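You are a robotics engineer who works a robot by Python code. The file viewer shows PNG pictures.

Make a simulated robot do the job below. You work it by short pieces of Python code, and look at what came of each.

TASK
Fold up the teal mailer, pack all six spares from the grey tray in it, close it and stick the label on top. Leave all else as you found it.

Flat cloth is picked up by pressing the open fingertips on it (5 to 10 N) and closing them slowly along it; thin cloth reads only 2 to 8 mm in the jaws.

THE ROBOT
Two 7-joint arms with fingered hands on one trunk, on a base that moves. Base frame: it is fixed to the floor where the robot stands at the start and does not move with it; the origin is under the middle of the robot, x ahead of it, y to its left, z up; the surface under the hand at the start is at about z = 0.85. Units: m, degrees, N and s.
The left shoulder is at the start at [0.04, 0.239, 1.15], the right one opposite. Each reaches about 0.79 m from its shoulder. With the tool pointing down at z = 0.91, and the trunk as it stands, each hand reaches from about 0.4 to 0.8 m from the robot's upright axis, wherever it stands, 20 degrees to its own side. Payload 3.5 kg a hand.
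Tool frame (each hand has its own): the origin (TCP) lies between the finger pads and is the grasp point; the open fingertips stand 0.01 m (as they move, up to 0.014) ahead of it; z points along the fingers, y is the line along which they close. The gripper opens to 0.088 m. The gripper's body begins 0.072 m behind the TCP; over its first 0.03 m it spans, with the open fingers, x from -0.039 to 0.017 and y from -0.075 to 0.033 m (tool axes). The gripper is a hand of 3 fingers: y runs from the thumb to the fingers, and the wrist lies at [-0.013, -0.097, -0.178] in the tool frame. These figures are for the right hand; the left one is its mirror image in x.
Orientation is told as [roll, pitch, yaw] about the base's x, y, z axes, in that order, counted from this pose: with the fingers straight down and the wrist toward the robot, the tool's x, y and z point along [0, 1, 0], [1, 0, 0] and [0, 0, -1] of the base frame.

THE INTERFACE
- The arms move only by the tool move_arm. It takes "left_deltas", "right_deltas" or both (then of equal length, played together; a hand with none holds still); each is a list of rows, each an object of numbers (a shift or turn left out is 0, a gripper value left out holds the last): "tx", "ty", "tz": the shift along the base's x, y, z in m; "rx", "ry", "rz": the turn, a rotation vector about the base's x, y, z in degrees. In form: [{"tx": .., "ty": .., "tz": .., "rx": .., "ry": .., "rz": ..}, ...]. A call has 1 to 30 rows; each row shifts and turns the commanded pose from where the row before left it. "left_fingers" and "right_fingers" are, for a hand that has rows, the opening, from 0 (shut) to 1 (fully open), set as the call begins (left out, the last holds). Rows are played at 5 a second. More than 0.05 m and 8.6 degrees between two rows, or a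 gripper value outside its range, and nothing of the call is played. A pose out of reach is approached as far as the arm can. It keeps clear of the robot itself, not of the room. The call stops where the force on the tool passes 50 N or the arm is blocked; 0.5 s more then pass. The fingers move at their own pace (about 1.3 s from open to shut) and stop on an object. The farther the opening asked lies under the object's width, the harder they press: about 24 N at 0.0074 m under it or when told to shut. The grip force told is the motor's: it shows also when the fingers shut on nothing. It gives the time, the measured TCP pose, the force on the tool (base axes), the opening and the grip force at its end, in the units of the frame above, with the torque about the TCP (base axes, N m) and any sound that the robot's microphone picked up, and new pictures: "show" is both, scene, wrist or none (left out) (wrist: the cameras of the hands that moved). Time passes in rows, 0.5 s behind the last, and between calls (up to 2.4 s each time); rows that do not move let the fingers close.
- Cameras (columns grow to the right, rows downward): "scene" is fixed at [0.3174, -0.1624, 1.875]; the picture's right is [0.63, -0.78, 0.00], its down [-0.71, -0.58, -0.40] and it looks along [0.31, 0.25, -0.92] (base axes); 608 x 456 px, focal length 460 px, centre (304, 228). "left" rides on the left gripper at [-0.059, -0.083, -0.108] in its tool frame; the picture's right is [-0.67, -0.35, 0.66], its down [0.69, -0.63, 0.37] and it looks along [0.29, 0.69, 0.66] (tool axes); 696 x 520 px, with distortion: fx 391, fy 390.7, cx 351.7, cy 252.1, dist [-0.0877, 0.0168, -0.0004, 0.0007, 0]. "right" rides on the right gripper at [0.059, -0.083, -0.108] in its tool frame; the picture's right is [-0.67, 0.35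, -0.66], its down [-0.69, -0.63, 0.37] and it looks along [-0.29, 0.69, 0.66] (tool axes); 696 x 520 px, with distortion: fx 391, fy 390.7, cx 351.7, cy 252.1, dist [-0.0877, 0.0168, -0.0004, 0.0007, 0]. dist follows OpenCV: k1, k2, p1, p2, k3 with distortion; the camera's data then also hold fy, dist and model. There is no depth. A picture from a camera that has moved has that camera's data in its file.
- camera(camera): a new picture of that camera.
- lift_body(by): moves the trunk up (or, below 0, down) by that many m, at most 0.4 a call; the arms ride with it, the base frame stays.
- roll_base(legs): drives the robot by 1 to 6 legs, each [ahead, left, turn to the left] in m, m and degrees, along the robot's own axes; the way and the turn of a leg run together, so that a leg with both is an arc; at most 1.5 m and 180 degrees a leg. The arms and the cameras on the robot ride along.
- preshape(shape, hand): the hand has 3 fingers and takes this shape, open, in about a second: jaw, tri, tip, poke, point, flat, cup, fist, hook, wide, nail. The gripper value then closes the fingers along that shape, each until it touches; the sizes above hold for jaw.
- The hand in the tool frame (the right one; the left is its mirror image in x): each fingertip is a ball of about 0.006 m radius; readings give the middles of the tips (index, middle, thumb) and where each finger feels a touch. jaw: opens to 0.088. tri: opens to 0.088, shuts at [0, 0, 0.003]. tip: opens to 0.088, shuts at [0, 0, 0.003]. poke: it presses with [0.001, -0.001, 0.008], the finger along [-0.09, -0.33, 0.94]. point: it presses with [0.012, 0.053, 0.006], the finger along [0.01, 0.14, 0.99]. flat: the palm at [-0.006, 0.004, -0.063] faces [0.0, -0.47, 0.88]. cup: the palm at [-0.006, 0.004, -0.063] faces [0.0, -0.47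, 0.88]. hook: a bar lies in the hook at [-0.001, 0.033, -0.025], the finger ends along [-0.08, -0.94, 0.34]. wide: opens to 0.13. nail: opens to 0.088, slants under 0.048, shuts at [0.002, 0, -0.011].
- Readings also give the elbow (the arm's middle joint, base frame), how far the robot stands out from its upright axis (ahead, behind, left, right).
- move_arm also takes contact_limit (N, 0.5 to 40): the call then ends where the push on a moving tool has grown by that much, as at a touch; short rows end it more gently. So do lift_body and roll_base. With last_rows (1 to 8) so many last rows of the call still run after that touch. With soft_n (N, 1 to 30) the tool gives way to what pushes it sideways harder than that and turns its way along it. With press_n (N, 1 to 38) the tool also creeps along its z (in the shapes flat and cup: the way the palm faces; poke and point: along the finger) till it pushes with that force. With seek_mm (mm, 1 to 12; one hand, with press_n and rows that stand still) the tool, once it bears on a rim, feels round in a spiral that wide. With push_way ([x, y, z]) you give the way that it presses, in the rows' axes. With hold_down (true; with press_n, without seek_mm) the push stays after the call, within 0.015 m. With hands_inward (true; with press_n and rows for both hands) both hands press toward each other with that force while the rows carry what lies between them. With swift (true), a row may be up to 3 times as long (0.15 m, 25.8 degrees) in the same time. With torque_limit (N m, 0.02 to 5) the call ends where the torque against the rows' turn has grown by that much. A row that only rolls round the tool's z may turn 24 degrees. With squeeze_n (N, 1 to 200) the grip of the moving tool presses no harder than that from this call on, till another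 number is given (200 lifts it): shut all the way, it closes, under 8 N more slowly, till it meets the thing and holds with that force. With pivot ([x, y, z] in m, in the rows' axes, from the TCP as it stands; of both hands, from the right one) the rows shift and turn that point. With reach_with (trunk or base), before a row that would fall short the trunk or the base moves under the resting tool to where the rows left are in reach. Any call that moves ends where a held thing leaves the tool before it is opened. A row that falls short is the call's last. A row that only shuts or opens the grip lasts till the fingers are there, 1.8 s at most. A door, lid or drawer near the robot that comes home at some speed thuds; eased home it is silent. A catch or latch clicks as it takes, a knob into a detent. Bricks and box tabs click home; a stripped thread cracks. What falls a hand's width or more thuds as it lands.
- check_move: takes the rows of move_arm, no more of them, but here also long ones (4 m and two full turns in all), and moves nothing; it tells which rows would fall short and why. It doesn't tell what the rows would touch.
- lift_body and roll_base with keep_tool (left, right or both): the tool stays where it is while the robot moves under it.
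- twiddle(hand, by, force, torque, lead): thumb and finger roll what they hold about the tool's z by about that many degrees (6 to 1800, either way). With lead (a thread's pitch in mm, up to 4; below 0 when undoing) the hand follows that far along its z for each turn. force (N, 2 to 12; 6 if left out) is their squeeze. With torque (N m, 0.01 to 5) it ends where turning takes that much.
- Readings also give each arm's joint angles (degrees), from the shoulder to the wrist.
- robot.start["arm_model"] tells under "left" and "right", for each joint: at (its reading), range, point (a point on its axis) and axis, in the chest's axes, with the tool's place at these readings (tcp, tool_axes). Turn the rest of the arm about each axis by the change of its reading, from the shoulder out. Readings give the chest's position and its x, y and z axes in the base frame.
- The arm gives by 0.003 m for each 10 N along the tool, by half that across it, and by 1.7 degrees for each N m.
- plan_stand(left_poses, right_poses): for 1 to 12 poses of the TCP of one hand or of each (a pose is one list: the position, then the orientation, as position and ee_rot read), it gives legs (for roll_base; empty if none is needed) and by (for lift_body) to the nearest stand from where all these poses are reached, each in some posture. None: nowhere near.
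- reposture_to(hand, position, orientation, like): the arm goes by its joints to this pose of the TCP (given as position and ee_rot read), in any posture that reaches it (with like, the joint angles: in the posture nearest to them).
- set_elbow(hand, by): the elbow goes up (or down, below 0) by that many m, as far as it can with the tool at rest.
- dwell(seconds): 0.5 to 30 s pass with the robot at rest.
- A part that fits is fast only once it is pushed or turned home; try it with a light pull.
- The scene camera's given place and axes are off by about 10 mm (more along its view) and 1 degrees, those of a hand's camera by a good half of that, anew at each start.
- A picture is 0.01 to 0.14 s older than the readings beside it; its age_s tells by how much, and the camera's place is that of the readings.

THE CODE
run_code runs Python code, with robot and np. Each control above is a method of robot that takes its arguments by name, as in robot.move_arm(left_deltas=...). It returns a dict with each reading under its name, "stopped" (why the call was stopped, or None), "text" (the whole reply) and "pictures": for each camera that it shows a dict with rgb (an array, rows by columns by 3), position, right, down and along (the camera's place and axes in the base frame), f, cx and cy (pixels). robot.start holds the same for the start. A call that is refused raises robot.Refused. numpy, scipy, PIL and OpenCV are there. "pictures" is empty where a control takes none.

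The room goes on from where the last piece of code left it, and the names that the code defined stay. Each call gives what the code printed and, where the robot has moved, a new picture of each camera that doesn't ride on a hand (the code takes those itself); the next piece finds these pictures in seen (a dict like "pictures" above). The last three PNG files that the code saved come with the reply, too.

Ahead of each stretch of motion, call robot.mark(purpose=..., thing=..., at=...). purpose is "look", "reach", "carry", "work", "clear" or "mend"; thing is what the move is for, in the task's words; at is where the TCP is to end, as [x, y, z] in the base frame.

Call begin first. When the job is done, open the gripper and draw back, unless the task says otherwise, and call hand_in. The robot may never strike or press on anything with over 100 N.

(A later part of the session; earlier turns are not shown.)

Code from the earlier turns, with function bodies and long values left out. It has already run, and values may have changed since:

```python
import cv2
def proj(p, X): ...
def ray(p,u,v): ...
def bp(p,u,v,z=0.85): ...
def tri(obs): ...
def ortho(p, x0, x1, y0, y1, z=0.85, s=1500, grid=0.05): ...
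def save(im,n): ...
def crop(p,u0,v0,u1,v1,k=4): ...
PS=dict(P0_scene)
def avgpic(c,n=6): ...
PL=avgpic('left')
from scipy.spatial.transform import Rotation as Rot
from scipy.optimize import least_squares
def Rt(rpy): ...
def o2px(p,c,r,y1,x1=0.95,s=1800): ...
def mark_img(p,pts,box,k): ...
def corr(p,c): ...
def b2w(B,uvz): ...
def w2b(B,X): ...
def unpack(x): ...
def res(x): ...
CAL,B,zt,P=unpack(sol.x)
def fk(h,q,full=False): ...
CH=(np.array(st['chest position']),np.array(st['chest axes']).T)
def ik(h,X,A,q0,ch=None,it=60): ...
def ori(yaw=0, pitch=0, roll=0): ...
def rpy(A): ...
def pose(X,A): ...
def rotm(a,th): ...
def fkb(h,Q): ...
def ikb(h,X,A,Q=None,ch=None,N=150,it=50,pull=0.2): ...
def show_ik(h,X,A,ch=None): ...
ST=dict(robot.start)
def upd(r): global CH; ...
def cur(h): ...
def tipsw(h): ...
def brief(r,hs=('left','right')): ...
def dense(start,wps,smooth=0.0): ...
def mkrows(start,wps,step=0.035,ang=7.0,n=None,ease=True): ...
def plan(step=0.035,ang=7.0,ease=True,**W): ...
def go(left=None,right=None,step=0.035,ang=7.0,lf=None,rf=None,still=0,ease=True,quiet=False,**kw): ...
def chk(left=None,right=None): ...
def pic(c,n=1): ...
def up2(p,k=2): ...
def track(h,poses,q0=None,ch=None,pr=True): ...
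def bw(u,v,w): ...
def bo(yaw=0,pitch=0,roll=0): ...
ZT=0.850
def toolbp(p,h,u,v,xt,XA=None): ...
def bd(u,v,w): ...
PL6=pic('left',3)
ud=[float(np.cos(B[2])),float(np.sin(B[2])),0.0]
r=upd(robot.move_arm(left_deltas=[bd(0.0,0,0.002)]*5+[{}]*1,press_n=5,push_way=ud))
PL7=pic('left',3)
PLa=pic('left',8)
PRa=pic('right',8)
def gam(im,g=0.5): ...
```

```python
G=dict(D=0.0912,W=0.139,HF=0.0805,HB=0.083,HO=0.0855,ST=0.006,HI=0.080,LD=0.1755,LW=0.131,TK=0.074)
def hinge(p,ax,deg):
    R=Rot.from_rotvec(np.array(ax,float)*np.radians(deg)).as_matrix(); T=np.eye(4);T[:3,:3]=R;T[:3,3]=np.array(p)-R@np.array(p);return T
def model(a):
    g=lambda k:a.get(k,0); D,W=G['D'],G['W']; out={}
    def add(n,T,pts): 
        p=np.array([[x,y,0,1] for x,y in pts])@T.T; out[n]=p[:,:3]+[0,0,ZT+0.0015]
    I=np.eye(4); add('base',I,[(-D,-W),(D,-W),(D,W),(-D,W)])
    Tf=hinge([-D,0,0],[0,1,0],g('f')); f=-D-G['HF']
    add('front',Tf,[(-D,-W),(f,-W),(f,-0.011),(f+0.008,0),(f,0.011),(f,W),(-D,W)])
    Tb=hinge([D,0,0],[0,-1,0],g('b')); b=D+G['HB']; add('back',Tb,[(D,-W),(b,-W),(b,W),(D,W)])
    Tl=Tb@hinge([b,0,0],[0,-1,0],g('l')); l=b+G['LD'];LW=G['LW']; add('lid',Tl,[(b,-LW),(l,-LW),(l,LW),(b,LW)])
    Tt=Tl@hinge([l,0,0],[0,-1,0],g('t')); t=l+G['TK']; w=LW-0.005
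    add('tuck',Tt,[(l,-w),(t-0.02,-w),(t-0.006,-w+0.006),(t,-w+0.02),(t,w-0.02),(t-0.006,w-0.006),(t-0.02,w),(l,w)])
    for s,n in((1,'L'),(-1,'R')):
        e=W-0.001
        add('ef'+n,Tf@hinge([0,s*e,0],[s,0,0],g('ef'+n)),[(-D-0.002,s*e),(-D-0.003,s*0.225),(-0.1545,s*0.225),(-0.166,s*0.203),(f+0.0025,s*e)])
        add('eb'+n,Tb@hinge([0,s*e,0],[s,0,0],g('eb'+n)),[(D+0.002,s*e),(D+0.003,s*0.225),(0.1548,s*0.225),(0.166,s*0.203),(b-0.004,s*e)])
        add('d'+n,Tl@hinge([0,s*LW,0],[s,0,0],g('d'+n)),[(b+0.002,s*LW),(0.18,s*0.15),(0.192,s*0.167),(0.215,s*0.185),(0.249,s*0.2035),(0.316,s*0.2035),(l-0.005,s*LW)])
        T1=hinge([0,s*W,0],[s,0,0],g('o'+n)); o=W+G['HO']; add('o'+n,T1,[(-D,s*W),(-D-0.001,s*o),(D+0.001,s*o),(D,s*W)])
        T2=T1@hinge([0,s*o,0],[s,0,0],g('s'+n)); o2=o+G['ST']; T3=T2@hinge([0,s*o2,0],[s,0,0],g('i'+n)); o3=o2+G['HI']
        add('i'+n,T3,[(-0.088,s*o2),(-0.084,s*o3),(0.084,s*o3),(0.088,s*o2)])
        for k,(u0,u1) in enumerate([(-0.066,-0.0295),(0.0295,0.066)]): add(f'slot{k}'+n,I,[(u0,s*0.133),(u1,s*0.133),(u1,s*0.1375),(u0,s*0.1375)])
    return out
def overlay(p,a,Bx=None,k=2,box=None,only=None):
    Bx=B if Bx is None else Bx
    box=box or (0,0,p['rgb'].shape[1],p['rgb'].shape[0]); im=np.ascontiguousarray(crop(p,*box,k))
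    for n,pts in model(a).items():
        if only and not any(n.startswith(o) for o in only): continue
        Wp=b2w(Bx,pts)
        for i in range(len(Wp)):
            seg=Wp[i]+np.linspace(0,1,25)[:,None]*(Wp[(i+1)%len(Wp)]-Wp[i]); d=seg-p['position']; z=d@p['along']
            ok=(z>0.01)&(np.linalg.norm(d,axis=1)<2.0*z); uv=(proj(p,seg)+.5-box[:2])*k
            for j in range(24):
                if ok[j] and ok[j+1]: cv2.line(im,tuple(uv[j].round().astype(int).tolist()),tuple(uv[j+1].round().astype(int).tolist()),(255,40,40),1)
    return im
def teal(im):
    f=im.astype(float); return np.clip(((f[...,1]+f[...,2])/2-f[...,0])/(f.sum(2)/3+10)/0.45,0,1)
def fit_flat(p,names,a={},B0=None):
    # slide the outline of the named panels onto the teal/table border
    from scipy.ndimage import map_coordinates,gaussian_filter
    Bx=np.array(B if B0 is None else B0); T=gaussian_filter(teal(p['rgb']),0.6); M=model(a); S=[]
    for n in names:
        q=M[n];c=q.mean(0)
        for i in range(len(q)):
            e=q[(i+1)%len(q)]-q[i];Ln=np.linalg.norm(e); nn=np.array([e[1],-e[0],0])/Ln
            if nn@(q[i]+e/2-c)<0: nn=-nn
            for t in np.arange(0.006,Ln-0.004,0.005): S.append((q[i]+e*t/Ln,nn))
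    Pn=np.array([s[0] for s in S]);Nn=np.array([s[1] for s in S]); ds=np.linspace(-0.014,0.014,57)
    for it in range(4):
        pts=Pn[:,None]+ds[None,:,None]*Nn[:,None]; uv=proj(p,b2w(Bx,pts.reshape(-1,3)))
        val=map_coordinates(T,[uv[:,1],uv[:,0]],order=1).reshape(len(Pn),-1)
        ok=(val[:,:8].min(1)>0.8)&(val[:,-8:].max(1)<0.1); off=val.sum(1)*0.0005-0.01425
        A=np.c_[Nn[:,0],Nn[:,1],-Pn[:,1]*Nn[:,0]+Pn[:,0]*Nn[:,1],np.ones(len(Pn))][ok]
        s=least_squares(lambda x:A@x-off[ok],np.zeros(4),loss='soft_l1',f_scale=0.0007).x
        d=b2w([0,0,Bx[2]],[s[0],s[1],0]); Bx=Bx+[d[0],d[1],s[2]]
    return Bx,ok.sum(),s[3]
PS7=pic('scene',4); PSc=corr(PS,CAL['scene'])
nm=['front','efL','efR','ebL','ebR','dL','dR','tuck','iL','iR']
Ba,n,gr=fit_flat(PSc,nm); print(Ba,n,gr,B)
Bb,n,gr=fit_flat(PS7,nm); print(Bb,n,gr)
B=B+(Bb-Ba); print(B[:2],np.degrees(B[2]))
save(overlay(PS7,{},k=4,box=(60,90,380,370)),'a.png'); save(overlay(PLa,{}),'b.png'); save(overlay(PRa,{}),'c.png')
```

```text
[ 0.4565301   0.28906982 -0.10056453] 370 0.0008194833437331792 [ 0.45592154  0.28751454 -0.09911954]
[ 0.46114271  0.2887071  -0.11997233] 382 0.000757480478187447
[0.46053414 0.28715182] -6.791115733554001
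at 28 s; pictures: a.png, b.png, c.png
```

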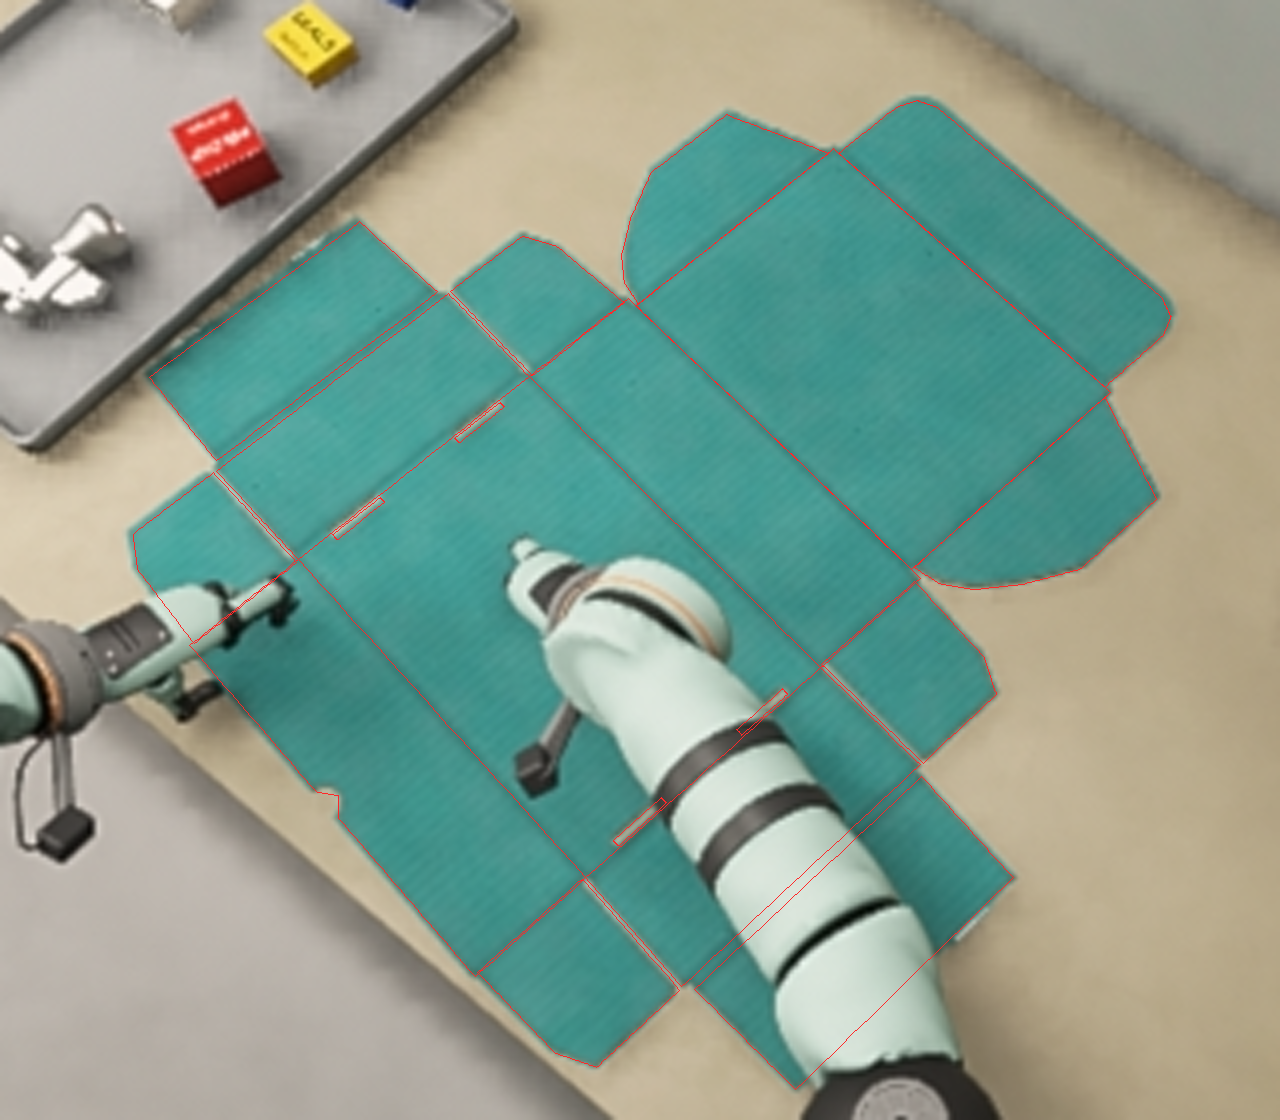

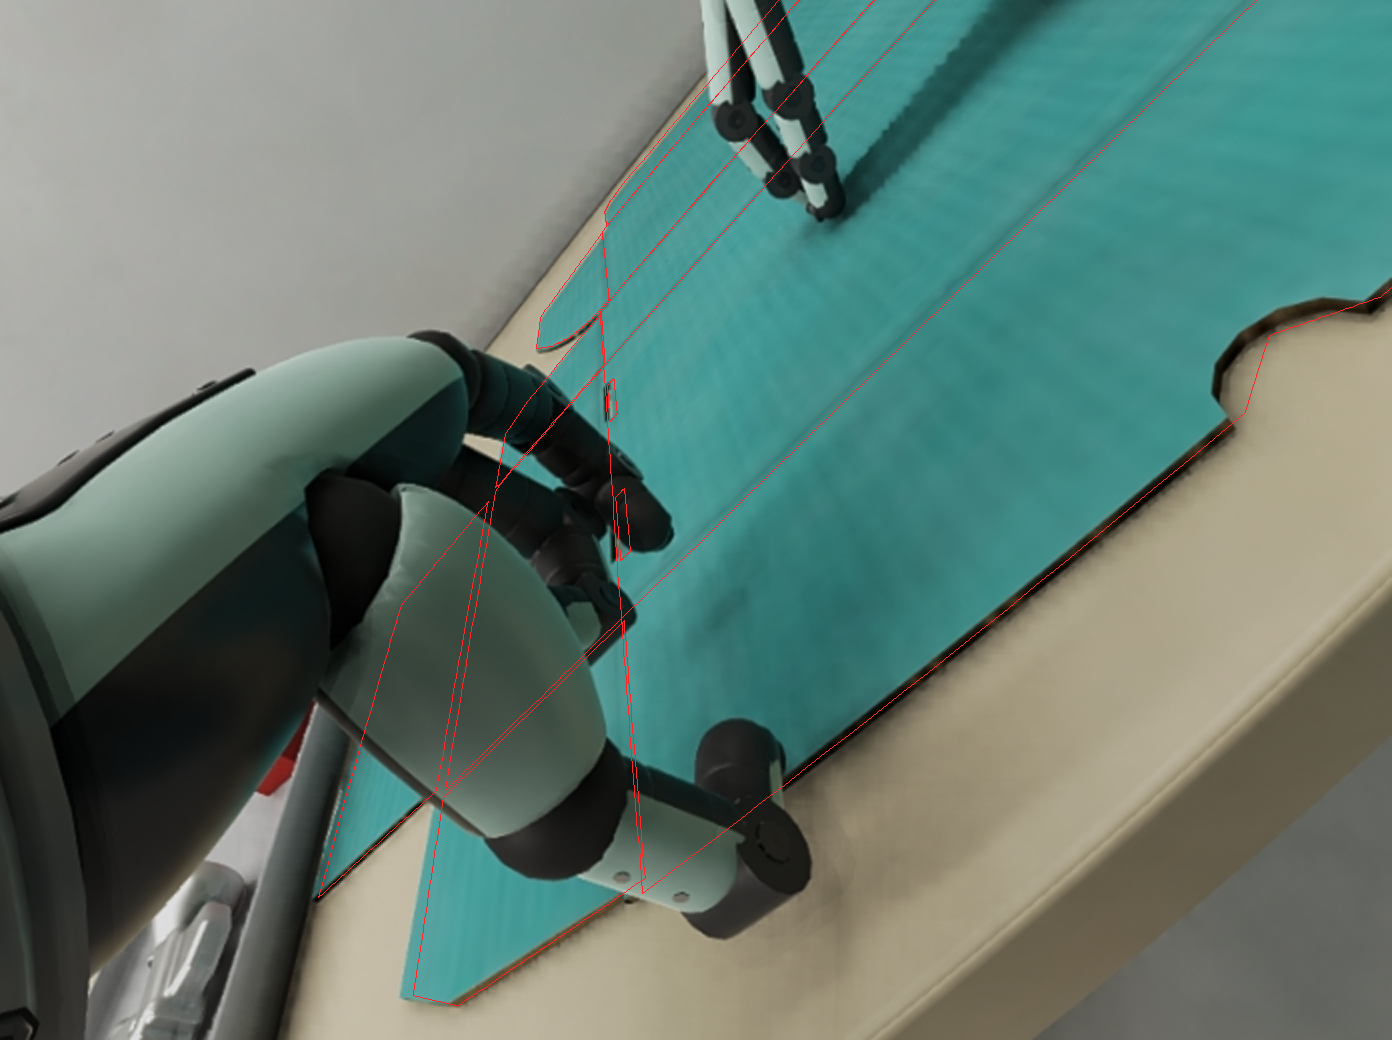

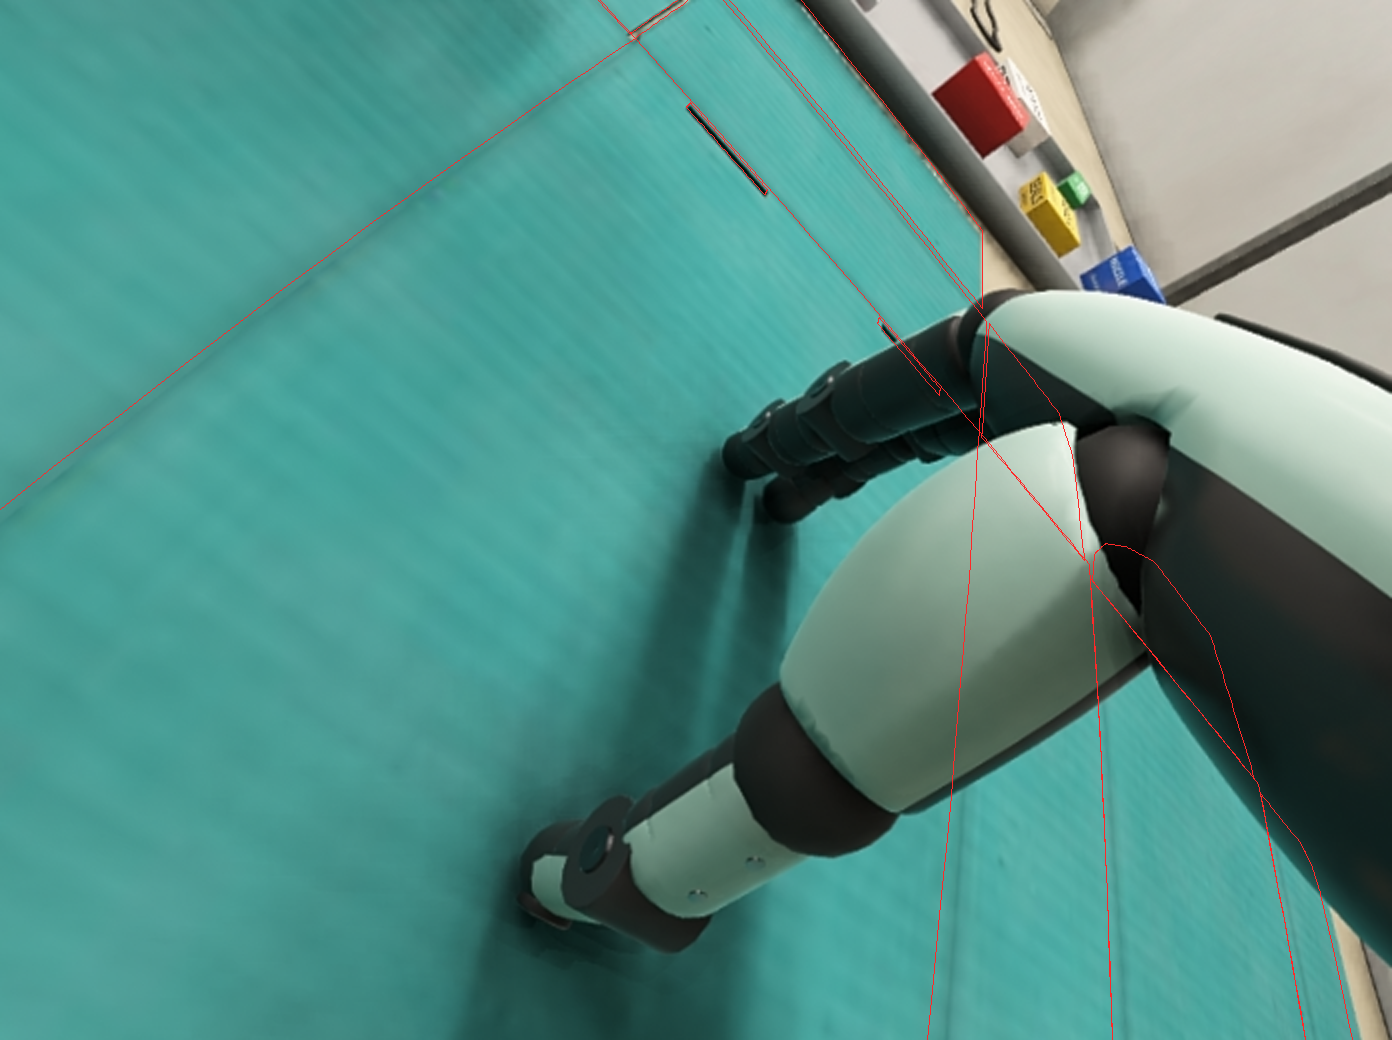

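```python
TH=np.array([0.0,-0.0288,-0.0113])
def at_tip(P,A,off): return (np.array(P)-A@off,A)
A=bo(0,-4)
robot.mark(purpose='mend',thing='teal mailer front wall',at=[float(v) for v in bw(-0.146,0.07,0.0)])
r=go(left=[at_tip(bw(-0.181,0.08,0.017),bo(0,-8),TH),at_tip(bw(-0.180,0.07,0.010),A,TH)],step=0.012,ang=4)
r=upd(robot.move_arm(left_deltas=[{'tz':-0.002}]+[{}]*3,press_n=2,push_way=[0,0,-1])); brief(r,['left'])
print(w2b(B,tipsw('left')).round(4),ST['left_fingertips'])
u0=w2b(B,tipsw('left'))[2,0]; n=max(1,int(round((-0.1705-u0)/0.002)))
robot.mark(purpose='work',thing='teal mailer front wall',at=[float(v) for v in bw(-0.140,0.07,0.0)])
r=upd(robot.move_arm(left_deltas=[bd((-0.1705-u0)/n,0,0)]*n+[{}]*2,press_n=2,push_way=[0,0,-1])); brief(r,['left','right'])
print(w2b(B,tipsw('left')).round(4),ST['left_fingertips'])
p=pic('left',3); save(overlay(p,{}),'a.png'); save(gam(crop(p,320,330,440,450,8)),'b.png')
```

```text
t 29.0 stopped: None
  left [0.3185, 0.3731, 0.8519] [-0.3, -3.8, -6.8] F [0.6, 0.9, 0.5] gap 0.0443 grip 0.0 q [-24, 45, 20, 139, 68, -76, 33]
  | right_still pressing with: 14
  | right_touch: [-, [-0.0066, 0.0516, 0.0098], [0.0001, -0.0481, 0.0071]]
  | left joints allow a turn about the tool's z of: [280.0, -20.0]
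   miss left [-0.9 -1.4  1.2] 0.4
t 30.3 stopped: None
  left [0.3176, 0.3726, 0.8464] [-0.3, -3.8, -6.8] F [-0.2, -0.4, 0.5] gap 0.0443 grip 0.1 q [-24, 45, 20, 138, 67, -76, 32]
  | left_mean force: [0.24, 0.08, 0.37]
  | left_touch: [-, -, [0.0032, -0.0253, -0.004]]
  | right_mean force: [0.87, 2.75, 12.94]
  | right_still pressing with: 14
  | right_touch: [-, [-0.0067, 0.0518, 0.0089], [0.0004, -0.0486, 0.0072]]
  | left joints allow a turn about the tool's z of: [270.0, -20.0]
[[-0.1246  0.0675  0.8592]
 [-0.1575  0.0759  0.885 ]
 [-0.1819  0.0679  0.8566]] [[-0.0005, 0.0282, -0.011], [0.0077, -0.0029, -0.0389], [-0.0001, -0.0291, -0.0122]]
t 32.4 stopped: None
  left [0.3256, 0.3741, 0.8489] [-0.3, -3.7, -6.8] F [-9.2, 1.5, 2.1] gap 0.0438 grip 0.1 q [-22, 46, 19, 137, 67, -77, 34]
  right [0.453, 0.2581, 0.8613] [-0.3, -1.4, 78.9] F [2.2, 0.0, 13.5] gap 0.0792 grip 0.0 q [90, -3, -79, 52, 98, -49, 5]
  | left_mean force: [-9.16, 2.17, 3.74]
  | left_touch: [-, -, [0.0009, -0.026, -0.0045]]
  | right_mean force: [1.91, 0.9, 14.4]
  | right_still pressing with: 14
  | right_touch: [-, [-0.0072, 0.0516, 0.0108], [0.0002, -0.048, 0.0072]]
  | left joints allow a turn about the tool's z of: [280.0, -110.0]
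[[-0.1168  0.0699  0.8617]
 [-0.1497  0.0783  0.8875]
 [-0.1744  0.0698  0.8576]] [[-0.0005, 0.0282, -0.011], [0.0077, -0.0029, -0.0389], [-0.0006, -0.0295, -0.0106]]
at 32 s; pictures: scene, a.png, b.png
```

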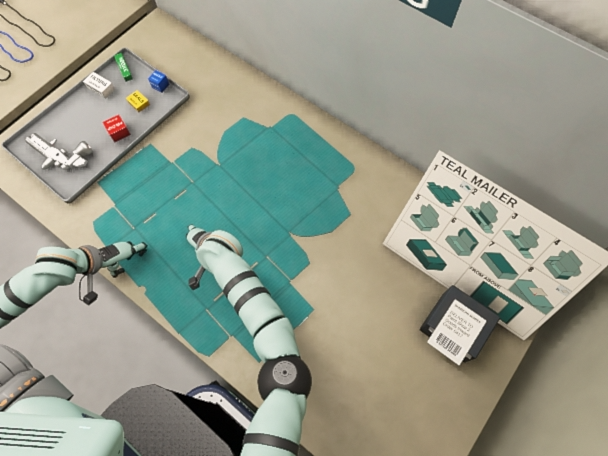

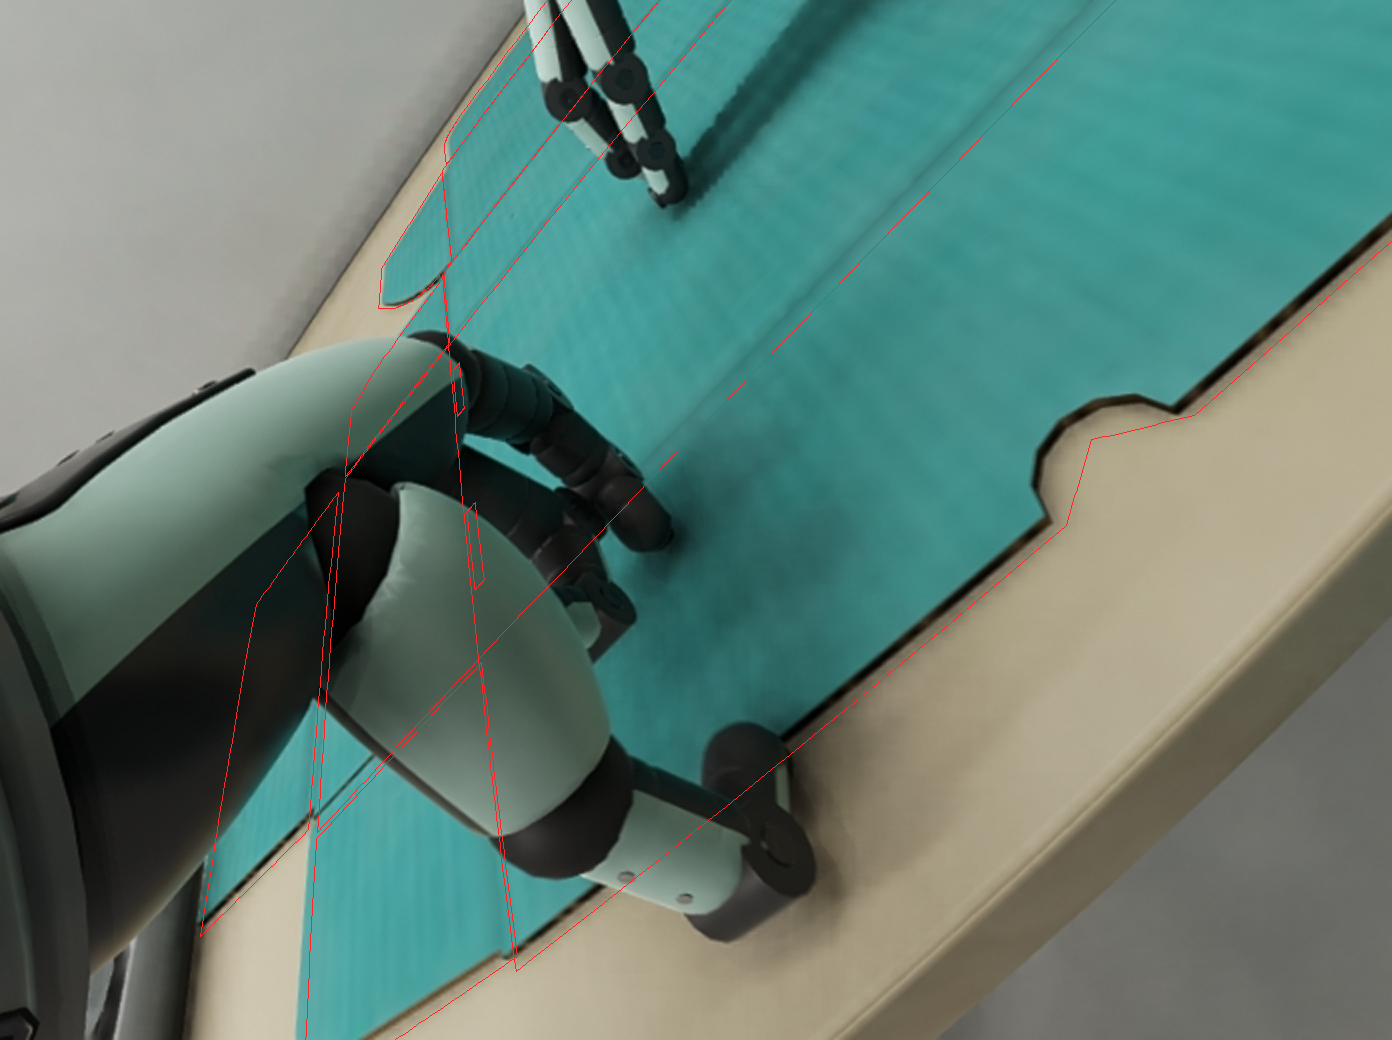

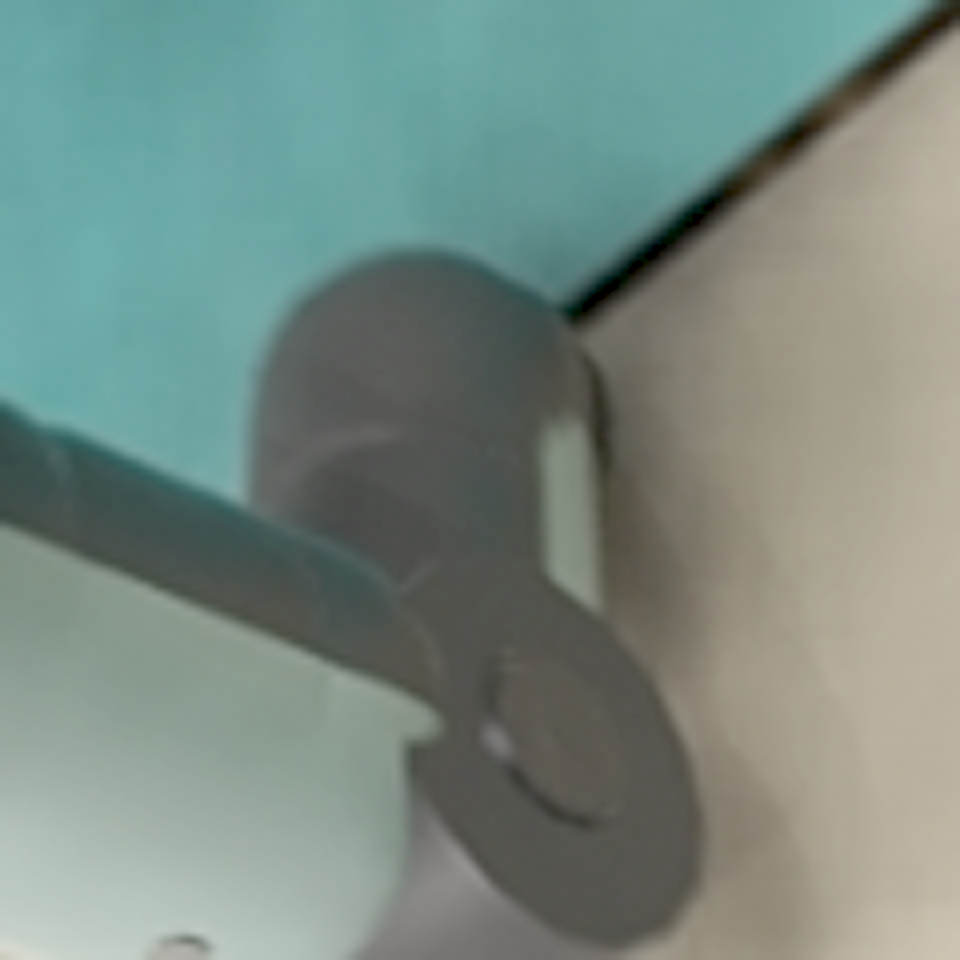

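```python
def br(u,v,w):
    d=b2w([0,0,B[2]],[u,v,w]); return dict(rx=float(d[0]),ry=float(d[1]),rz=float(d[2]))
Bb2,n,gr=fit_flat(pic('scene',3),nm); B=B+(Bb2-Bb); Bb=Bb2; print(B[:2],np.degrees(B[2]))
X,A=cur('left'); piv=bw(-0.0912,0.07,0.001)-X
robot.mark(purpose='work',thing='teal mailer front wall',at=[float(v) for v in bw(-0.142,0.07,0.012)])
r=upd(robot.move_arm(left_deltas=[{**br(0,2,0),**bd(0.0002,0,0)}]*6+[{}]*2,pivot=[float(v) for v in piv])); brief(r,['left','right'])
print(w2b(B,tipsw('left')).round(4),ST['left_fingertips'])
p=pic('left',3); save(overlay(p,{}),'a.png'); save(gam(crop(p,320,330,440,450,8)),'b.png')
```

```text
[0.46399057 0.28593576] -7.428831675396434
t 36.2 stopped: None
  left [0.3319, 0.3736, 0.8614] [0.0, 8.5, -7.1] F [-0.2, 0.5, 0.1] gap 0.0443 grip 0.1 q [-14, 60, 14, 135, 80, -90, 48]
  right [0.4554, 0.2566, 0.8623] [-0.1, -1.1, 78.7] F [0.6, -3.1, 12.7] gap 0.0781 grip 0.1 q [91, -3, -79, 52, 98, -49, 6]
  | left_mean force: [0.25, 0.22, 0.07]
  | right_mean force: [0.64, -3.28, 13.3]
  | right_still pressing with: 14
  | right_touch: [-, [-0.008, 0.0514, 0.009], [0.0025, -0.0502, 0.0069]]
  | left joints allow a turn about the tool's z of: [280.0, -60.0]
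[[-0.1128  0.0695  0.8681]
 [-0.1395  0.0776  0.9003]
 [-0.1692  0.0697  0.8773]] [[-0.0005, 0.0282, -0.011], [0.0077, -0.0029, -0.0389], [0.0, -0.0289, -0.0118]]
at 36 s; pictures: scene, a.png, b.png
```

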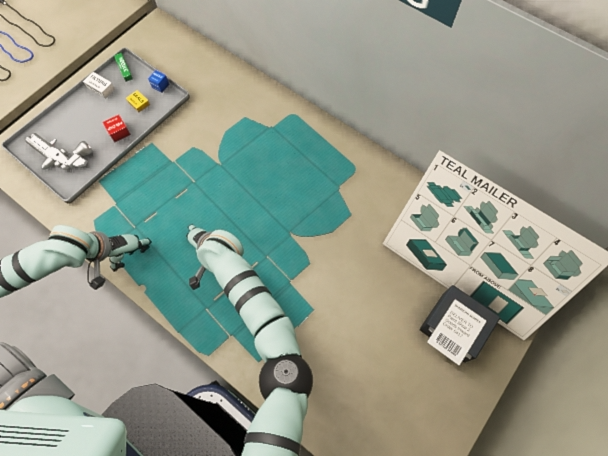

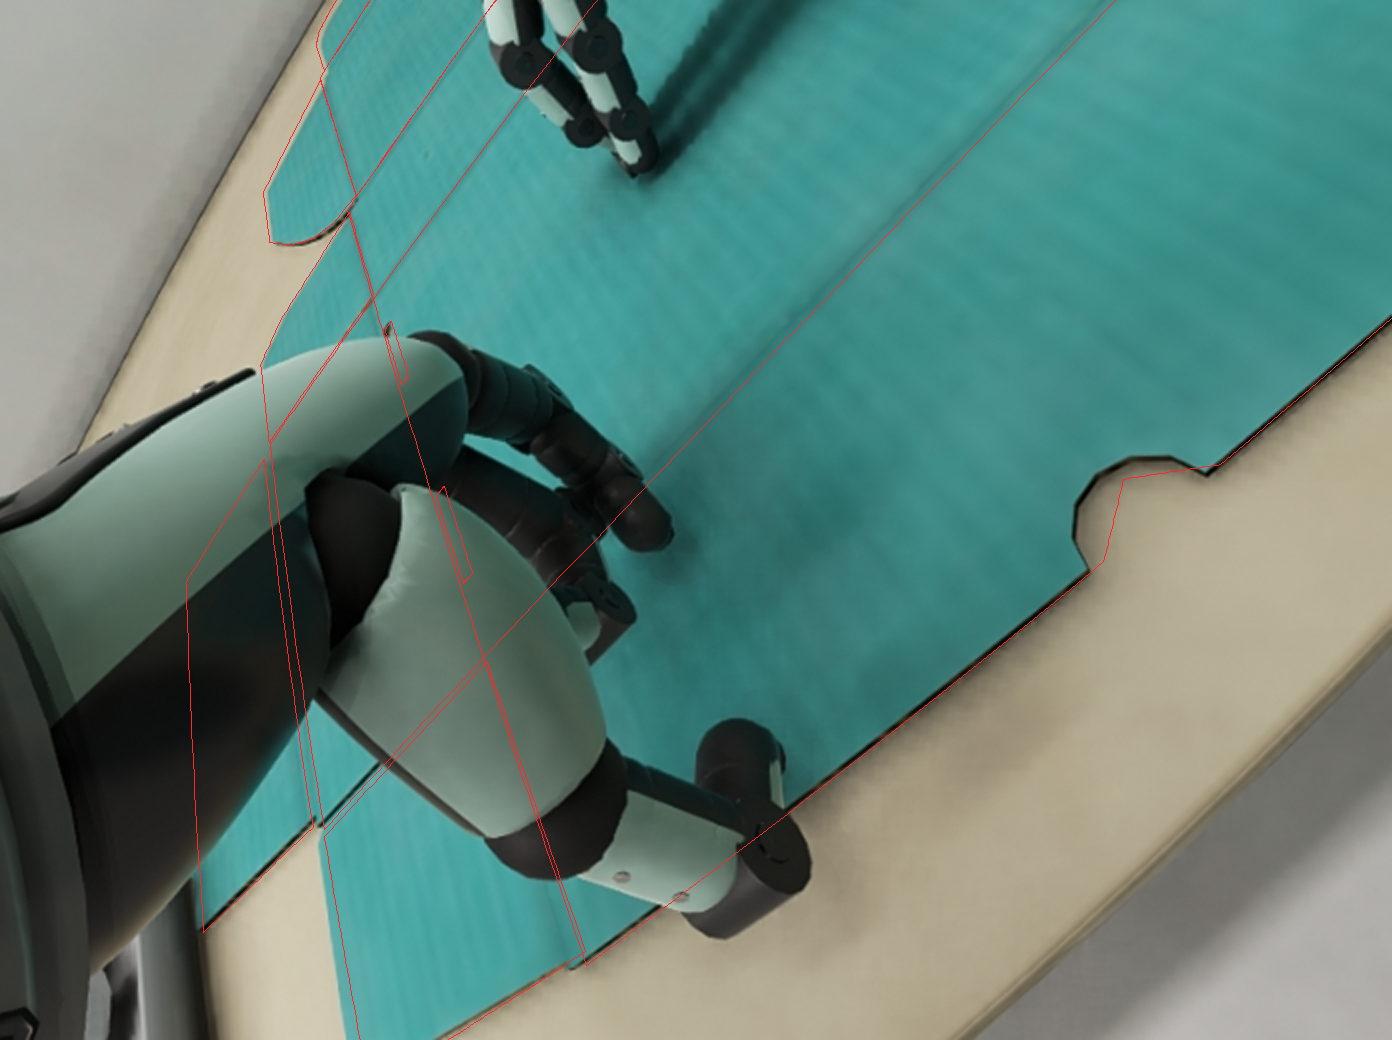

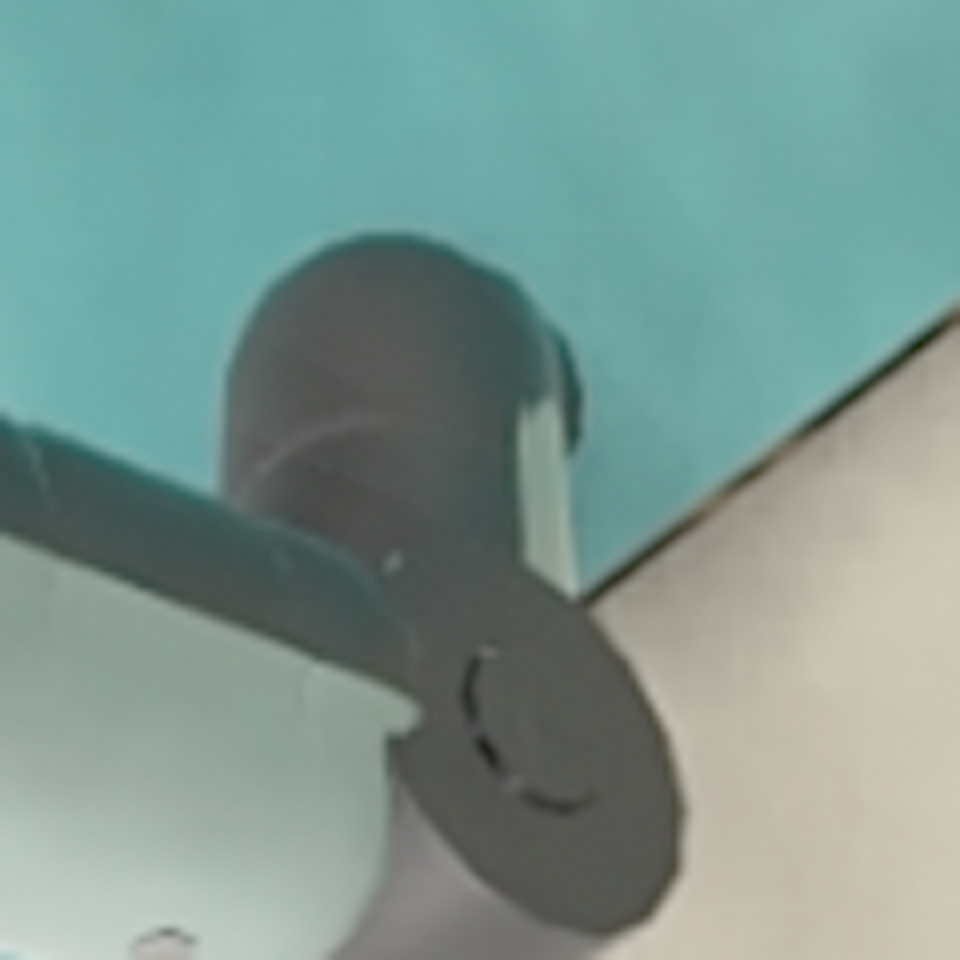

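```python
PSn=pic('scene',3)
for u,v in [(1392/2,645/2),(1200/2,815/2),(960/2,1030/2)]: print('left cam',bp(p,u,v,0.85).round(4))
for u,v in [(1392/2,790/2),(1020/2,1030/2)]: print('left cam0',bp(corr(PL,CAL['left']),u,v,0.85).round(4))
save(ortho(PSn,0.1,0.6,-0.3,0.95,s=1250),'a.png')
save(ortho(p,0.2,0.4,0.15,0.5,s=4000,grid=0.02),'b.png')
ch=(CH[0]+[-0.16,0.25,0],CH[1])
Bt=np.array([0.316,0.255,0.0])
def bwt(u,v,w): return b2w(Bt,[u,v,ZT+w])
print('right drag'); q=track('right',[cur('right'),(bwt(0,-0.03,0.011),ori(86,0))],ch=ch)
print('left front'); 
for yw in (-30,-45):
  q=track('left',[cur('left'),at_tip(bwt(-0.185,0.10,0.02),ori(yw,-15),TH),at_tip(bwt(-0.16,0.10,-0.012),ori(yw,-15),TH),at_tip(bwt(-0.10,0.10,0.065),ori(yw/2,-15),TH),at_tip(bwt(-0.055,0.10,0.06),ori(0,-15),TH)],ch=ch)
```

```text
left cam [0.2607 0.3043 0.85  ]
left cam [0.2617 0.3375 0.85  ]
left cam [0.2613 0.3859 0.85  ]
left cam0 [0.2576 0.3897 0.85  ]
left cam0 [0.2567 0.5295 0.85  ]
right drag
   [0.455 0.257 0.862] [ 80  20 -62  44 119 -68 -33] err 0.0 mar 42 elb [0.2  0.01 1.08]
   [0.316 0.225 0.861] [ 71  43 -68  94 107 -60 -12] err 0.0 mar 50 elb [ 0.17 -0.12  1.07]
left front
   [0.332 0.374 0.861] [  48   39  -40  111   71 -110   87] err 0.0 mar 33 elb [0.11 0.63 0.98]
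   [0.158 0.34  0.867] [ 17  47 -49 144  28 -89  72] err 0.05 mar 0 elb [-0.03  0.69  0.93]
   [0.183 0.34  0.835] [ 18  46 -49 142  24 -79  68] err 0.0 mar 2 elb [-0.03  0.68  0.93]
   [0.246 0.347 0.912] [  28   33  -36  142   43 -112   81] err 0.0 mar 2 elb [0.03 0.62 0.91]
   [0.292 0.355 0.907] [  30   24  -35  132   37 -121   89] err 0.0 mar 12 elb [0.04 0.58 0.89]
   [0.332 0.374 0.861] [  48   39  -40  111   71 -110   87] err 0.0 mar 33 elb [0.11 0.63 0.98]
   [0.153 0.333 0.867] [ 16  50 -42 144  39 -74  51] err 0.034 mar 0 elb [-0.04  0.7   0.94]
   [0.178 0.333 0.835] [ 16  48 -43 140  37 -66  44] err 0.0 mar 4 elb [-0.04  0.7   0.93]
   [0.244 0.343 0.912] [  26   35  -33  141   46 -104   71] err 0.0 mar 3 elb [0.02 0.63 0.91]
   [0.292 0.355 0.907] [  29   22  -33  132   35 -121   86] err 0.0 mar 12 elb [0.03 0.57 0.89]
at 38 s; pictures: a.png, b.png
```

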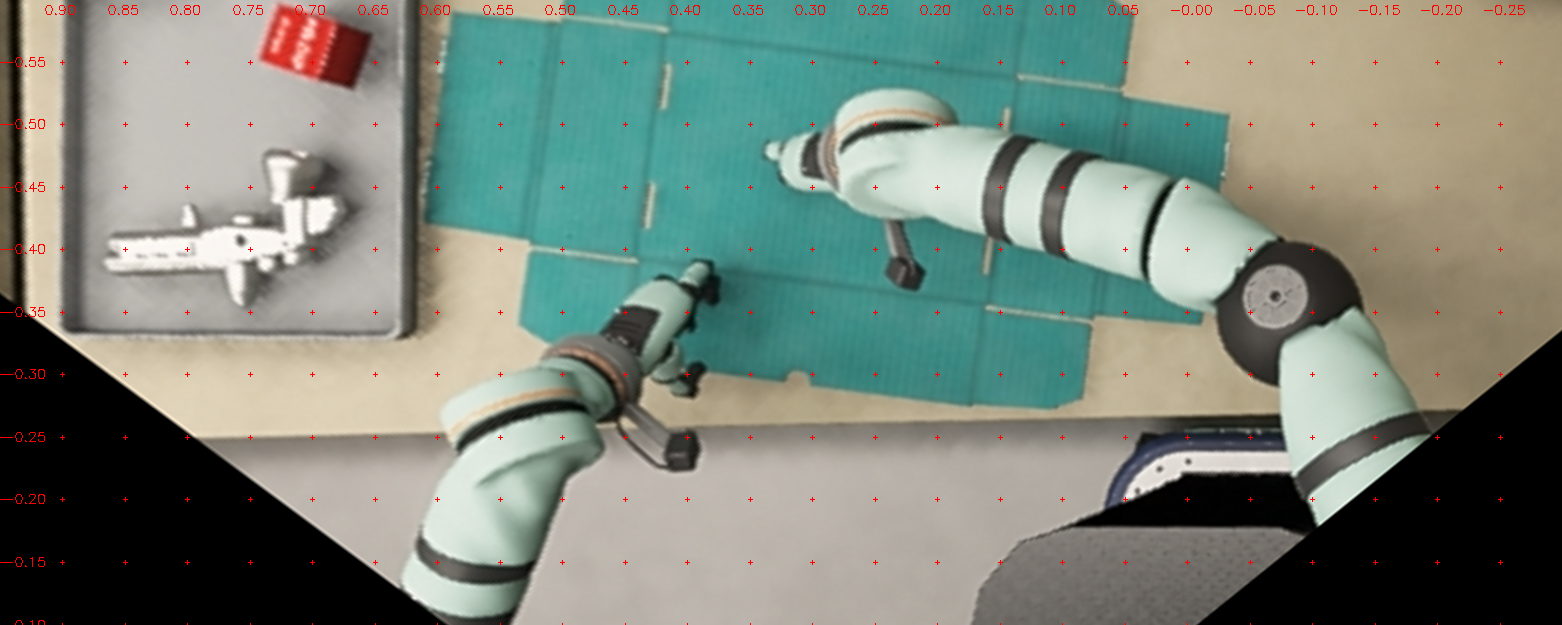

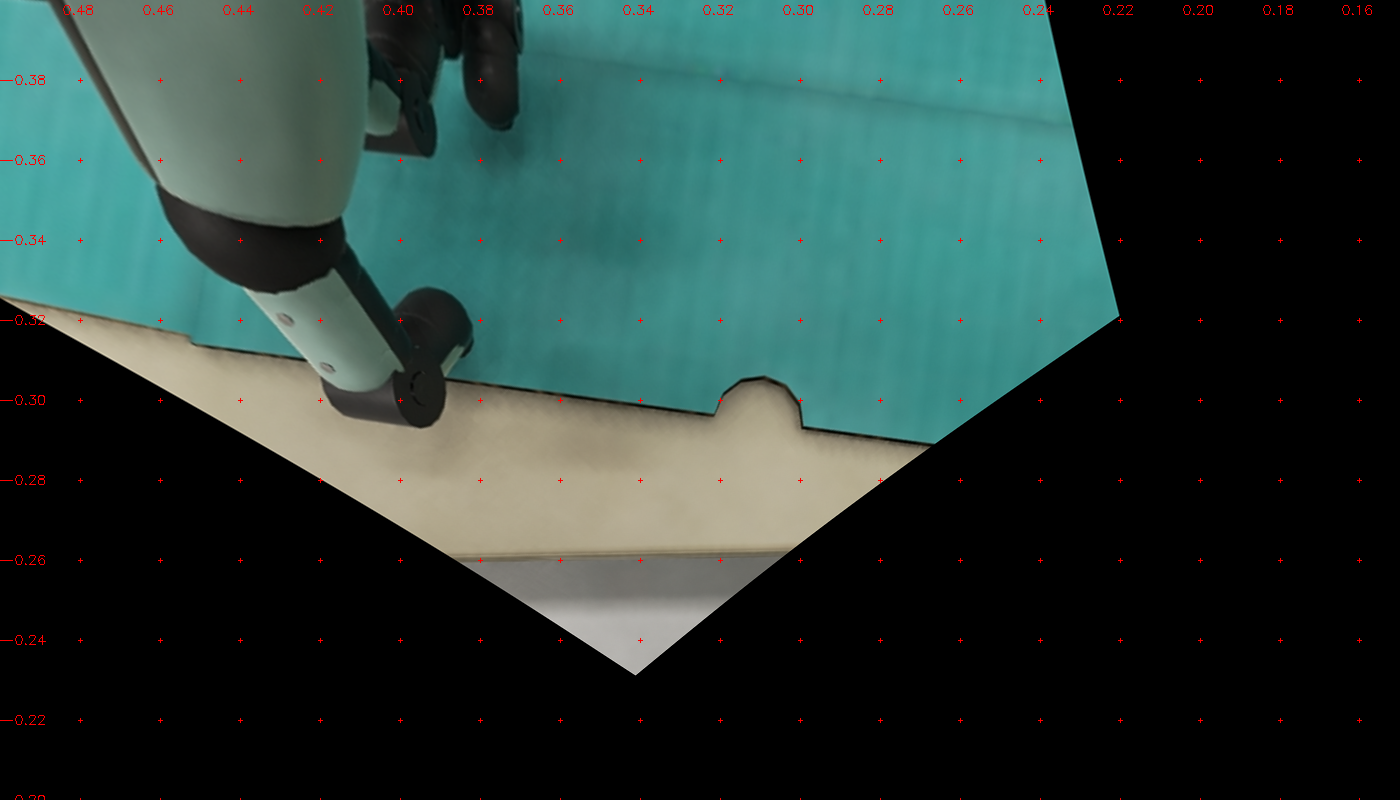

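```python
def xedge(y): return 0.2612-0.021*(y-0.35)
def drag(h,Bt,n=10,f=7):
    X,A=cur(h); piv=np.array([B[0],B[1],X[2]])-X; d=np.array(Bt)-B
    w=np.ones(n);w[0]=w[-1]=0.5;w/=w.sum()
    rows=[dict(tx=float(d[0]*k),ty=float(d[1]*k),rz=float(np.degrees(d[2])*k)) for k in w]
    print(robot.check_move(**{h+'_deltas':rows})['text'].split('\n')[0])
    r=upd(robot.move_arm(**{h+'_deltas':[{}]+rows},pivot=[float(v) for v in piv],press_n=f,hold_down=True,push_way=[0,0,-1])); brief(r,[h]); return r
Bt=np.array([0.404,0.250,np.radians(1.2)])
robot.mark(purpose='work',thing='teal mailer (draw its front wall over the table edge)',at=[0.40,0.222,0.861])
r=drag('right',Bt)
PSn=pic('scene',3)
Bn,n,gr=fit_flat(PSn,nm,B0=Bt); Bn,n,gr=fit_flat(PSn,nm,B0=Bn); print(Bn,n)
dB=B-Bb; B=Bn+dB; print(B[:2],np.degrees(B[2]))
save(overlay(PSn,{},k=3,box=(40,80,400,400)),'a.png')
```

```text
every row is in reach
t 41.0 stopped: None
  right [0.4, 0.2207, 0.8628] [-0.2, -0.7, 87.0] F [2.9, 1.7, 7.9] gap 0.0875 grip 0.1 q [89, 7, -82, 76, 93, -50, 13]
  | right_still pressing with: 7
  | right_touch: [-, [-0.0072, 0.0513, 0.0096], -]
  | right joints allow a turn about the tool's z of: [90.0, -50.0]
[-0.24261633 -0.03498305 -0.22301693] 0
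[-0.24322489 -0.03653833] -12.695136689499519
at 41 s; pictures: scene, a.png
```

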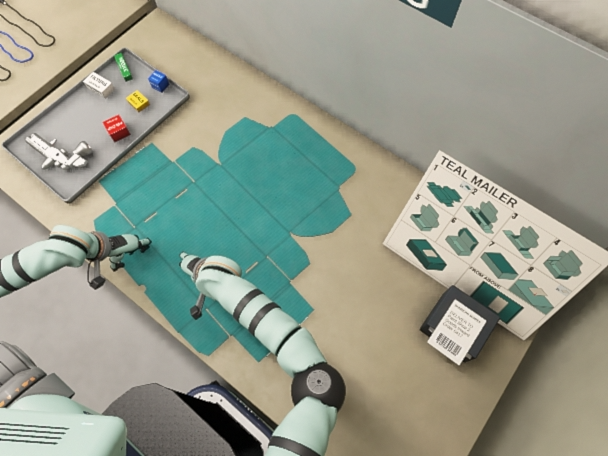

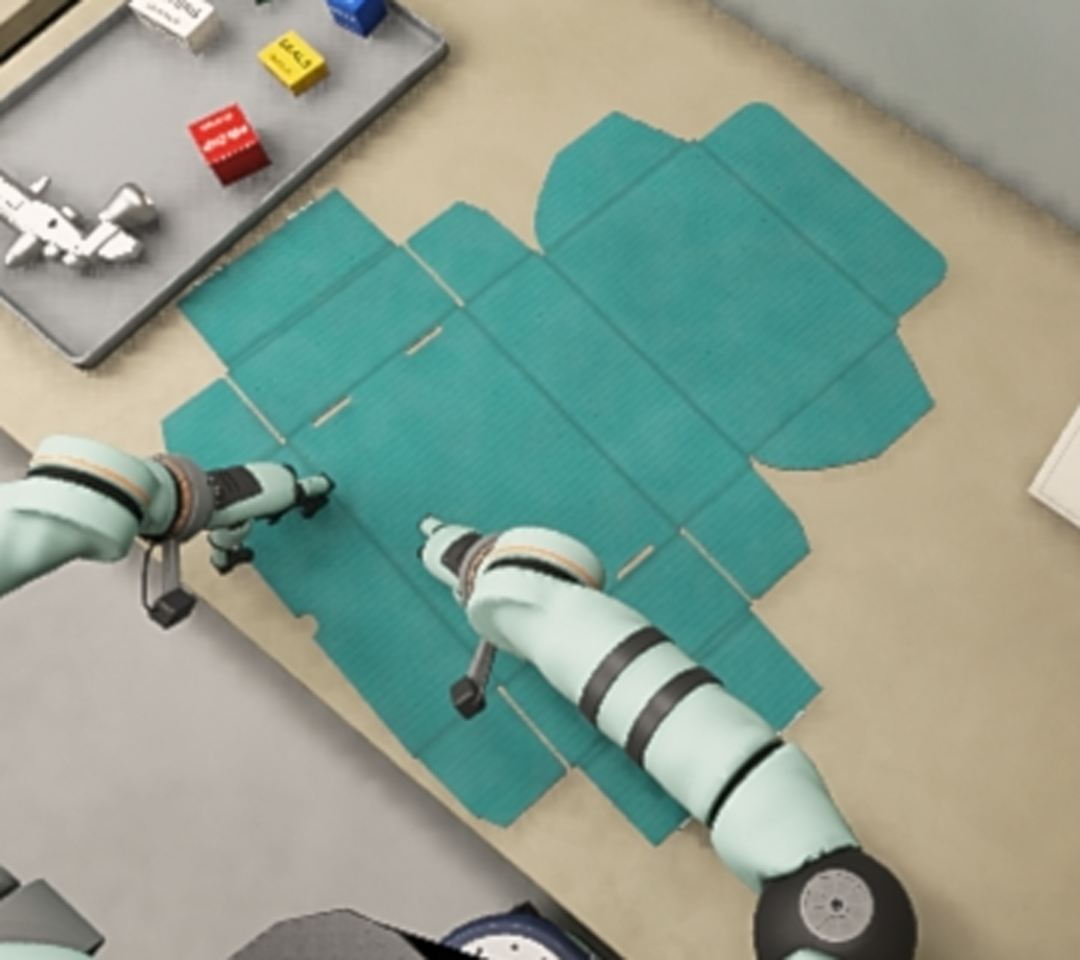

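```python
B=Bb+np.array([0.45592154-0.4565301,0.28751454-0.28906982,-0.09911954+0.10056453]); dB=B-Bb
Bn,n,gr=fit_flat(PSn,nm,B0=Bb); B=Bn+dB; print(B[:2],np.degrees(B[2]),n)
robot.mark(purpose='mend',thing='teal mailer (hold its floor)',at=[float(v) for v in bw(0,-0.03,0.01)])
X,A=cur('right'); Ah=bo(86,-1)
r=go(right=[(X+[0.008,0.005,0.012],A),(bw(0,-0.03,0.022),Ah)],step=0.025)
r=upd(robot.preshape(shape='tip',hand='right')); print(ST['right_fingertips'])
r=upd(robot.move_arm(right_deltas=[{'tz':-0.006},{'tz':-0.005}]+[{}]*3,press_n=7,hold_down=True)); brief(r,['right'])
```

```text
[0.46464177 0.28660965] -7.592335182059149 384
t 42.4 stopped: None
  right [0.4595, 0.255, 0.8669] [0.5, -0.2, 79.1] F [-0.4, 0.7, 0.1] gap 0.088 grip 0.1 q [92, -3, -79, 51, 102, -50, 4]
  | right joints allow a turn about the tool's z of: [50.0, -20.0]
   miss right [-1.2 -1.9 -5.1] 1.2
[[-0.0002, 0.0481, 0.0021], [-0.0086, -0.0022, -0.037], [0.0002, -0.0506, 0.0004]]
t 44.6 stopped: None
  right [0.4598, 0.2547, 0.8562] [0.4, -0.2, 79.1] F [-0.1, -1.8, 9.6] gap 0.0879 grip 0.1 q [91, -4, -79, 50, 102, -50, 3]
  | left_mean force: [-0.13, 0.04, 0.03]
  | right_mean force: [0.1, -0.49, 12.04]
  | right_still pressing with: 7
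  | right_touch: [[-0.0003, 0.0483, 0.0057], -, [-0.0009, -0.0516, 0.0048]]
  | right joints allow a turn about the tool's z of: [50.0, -20.0]
at 45 s; pictures: scene
```

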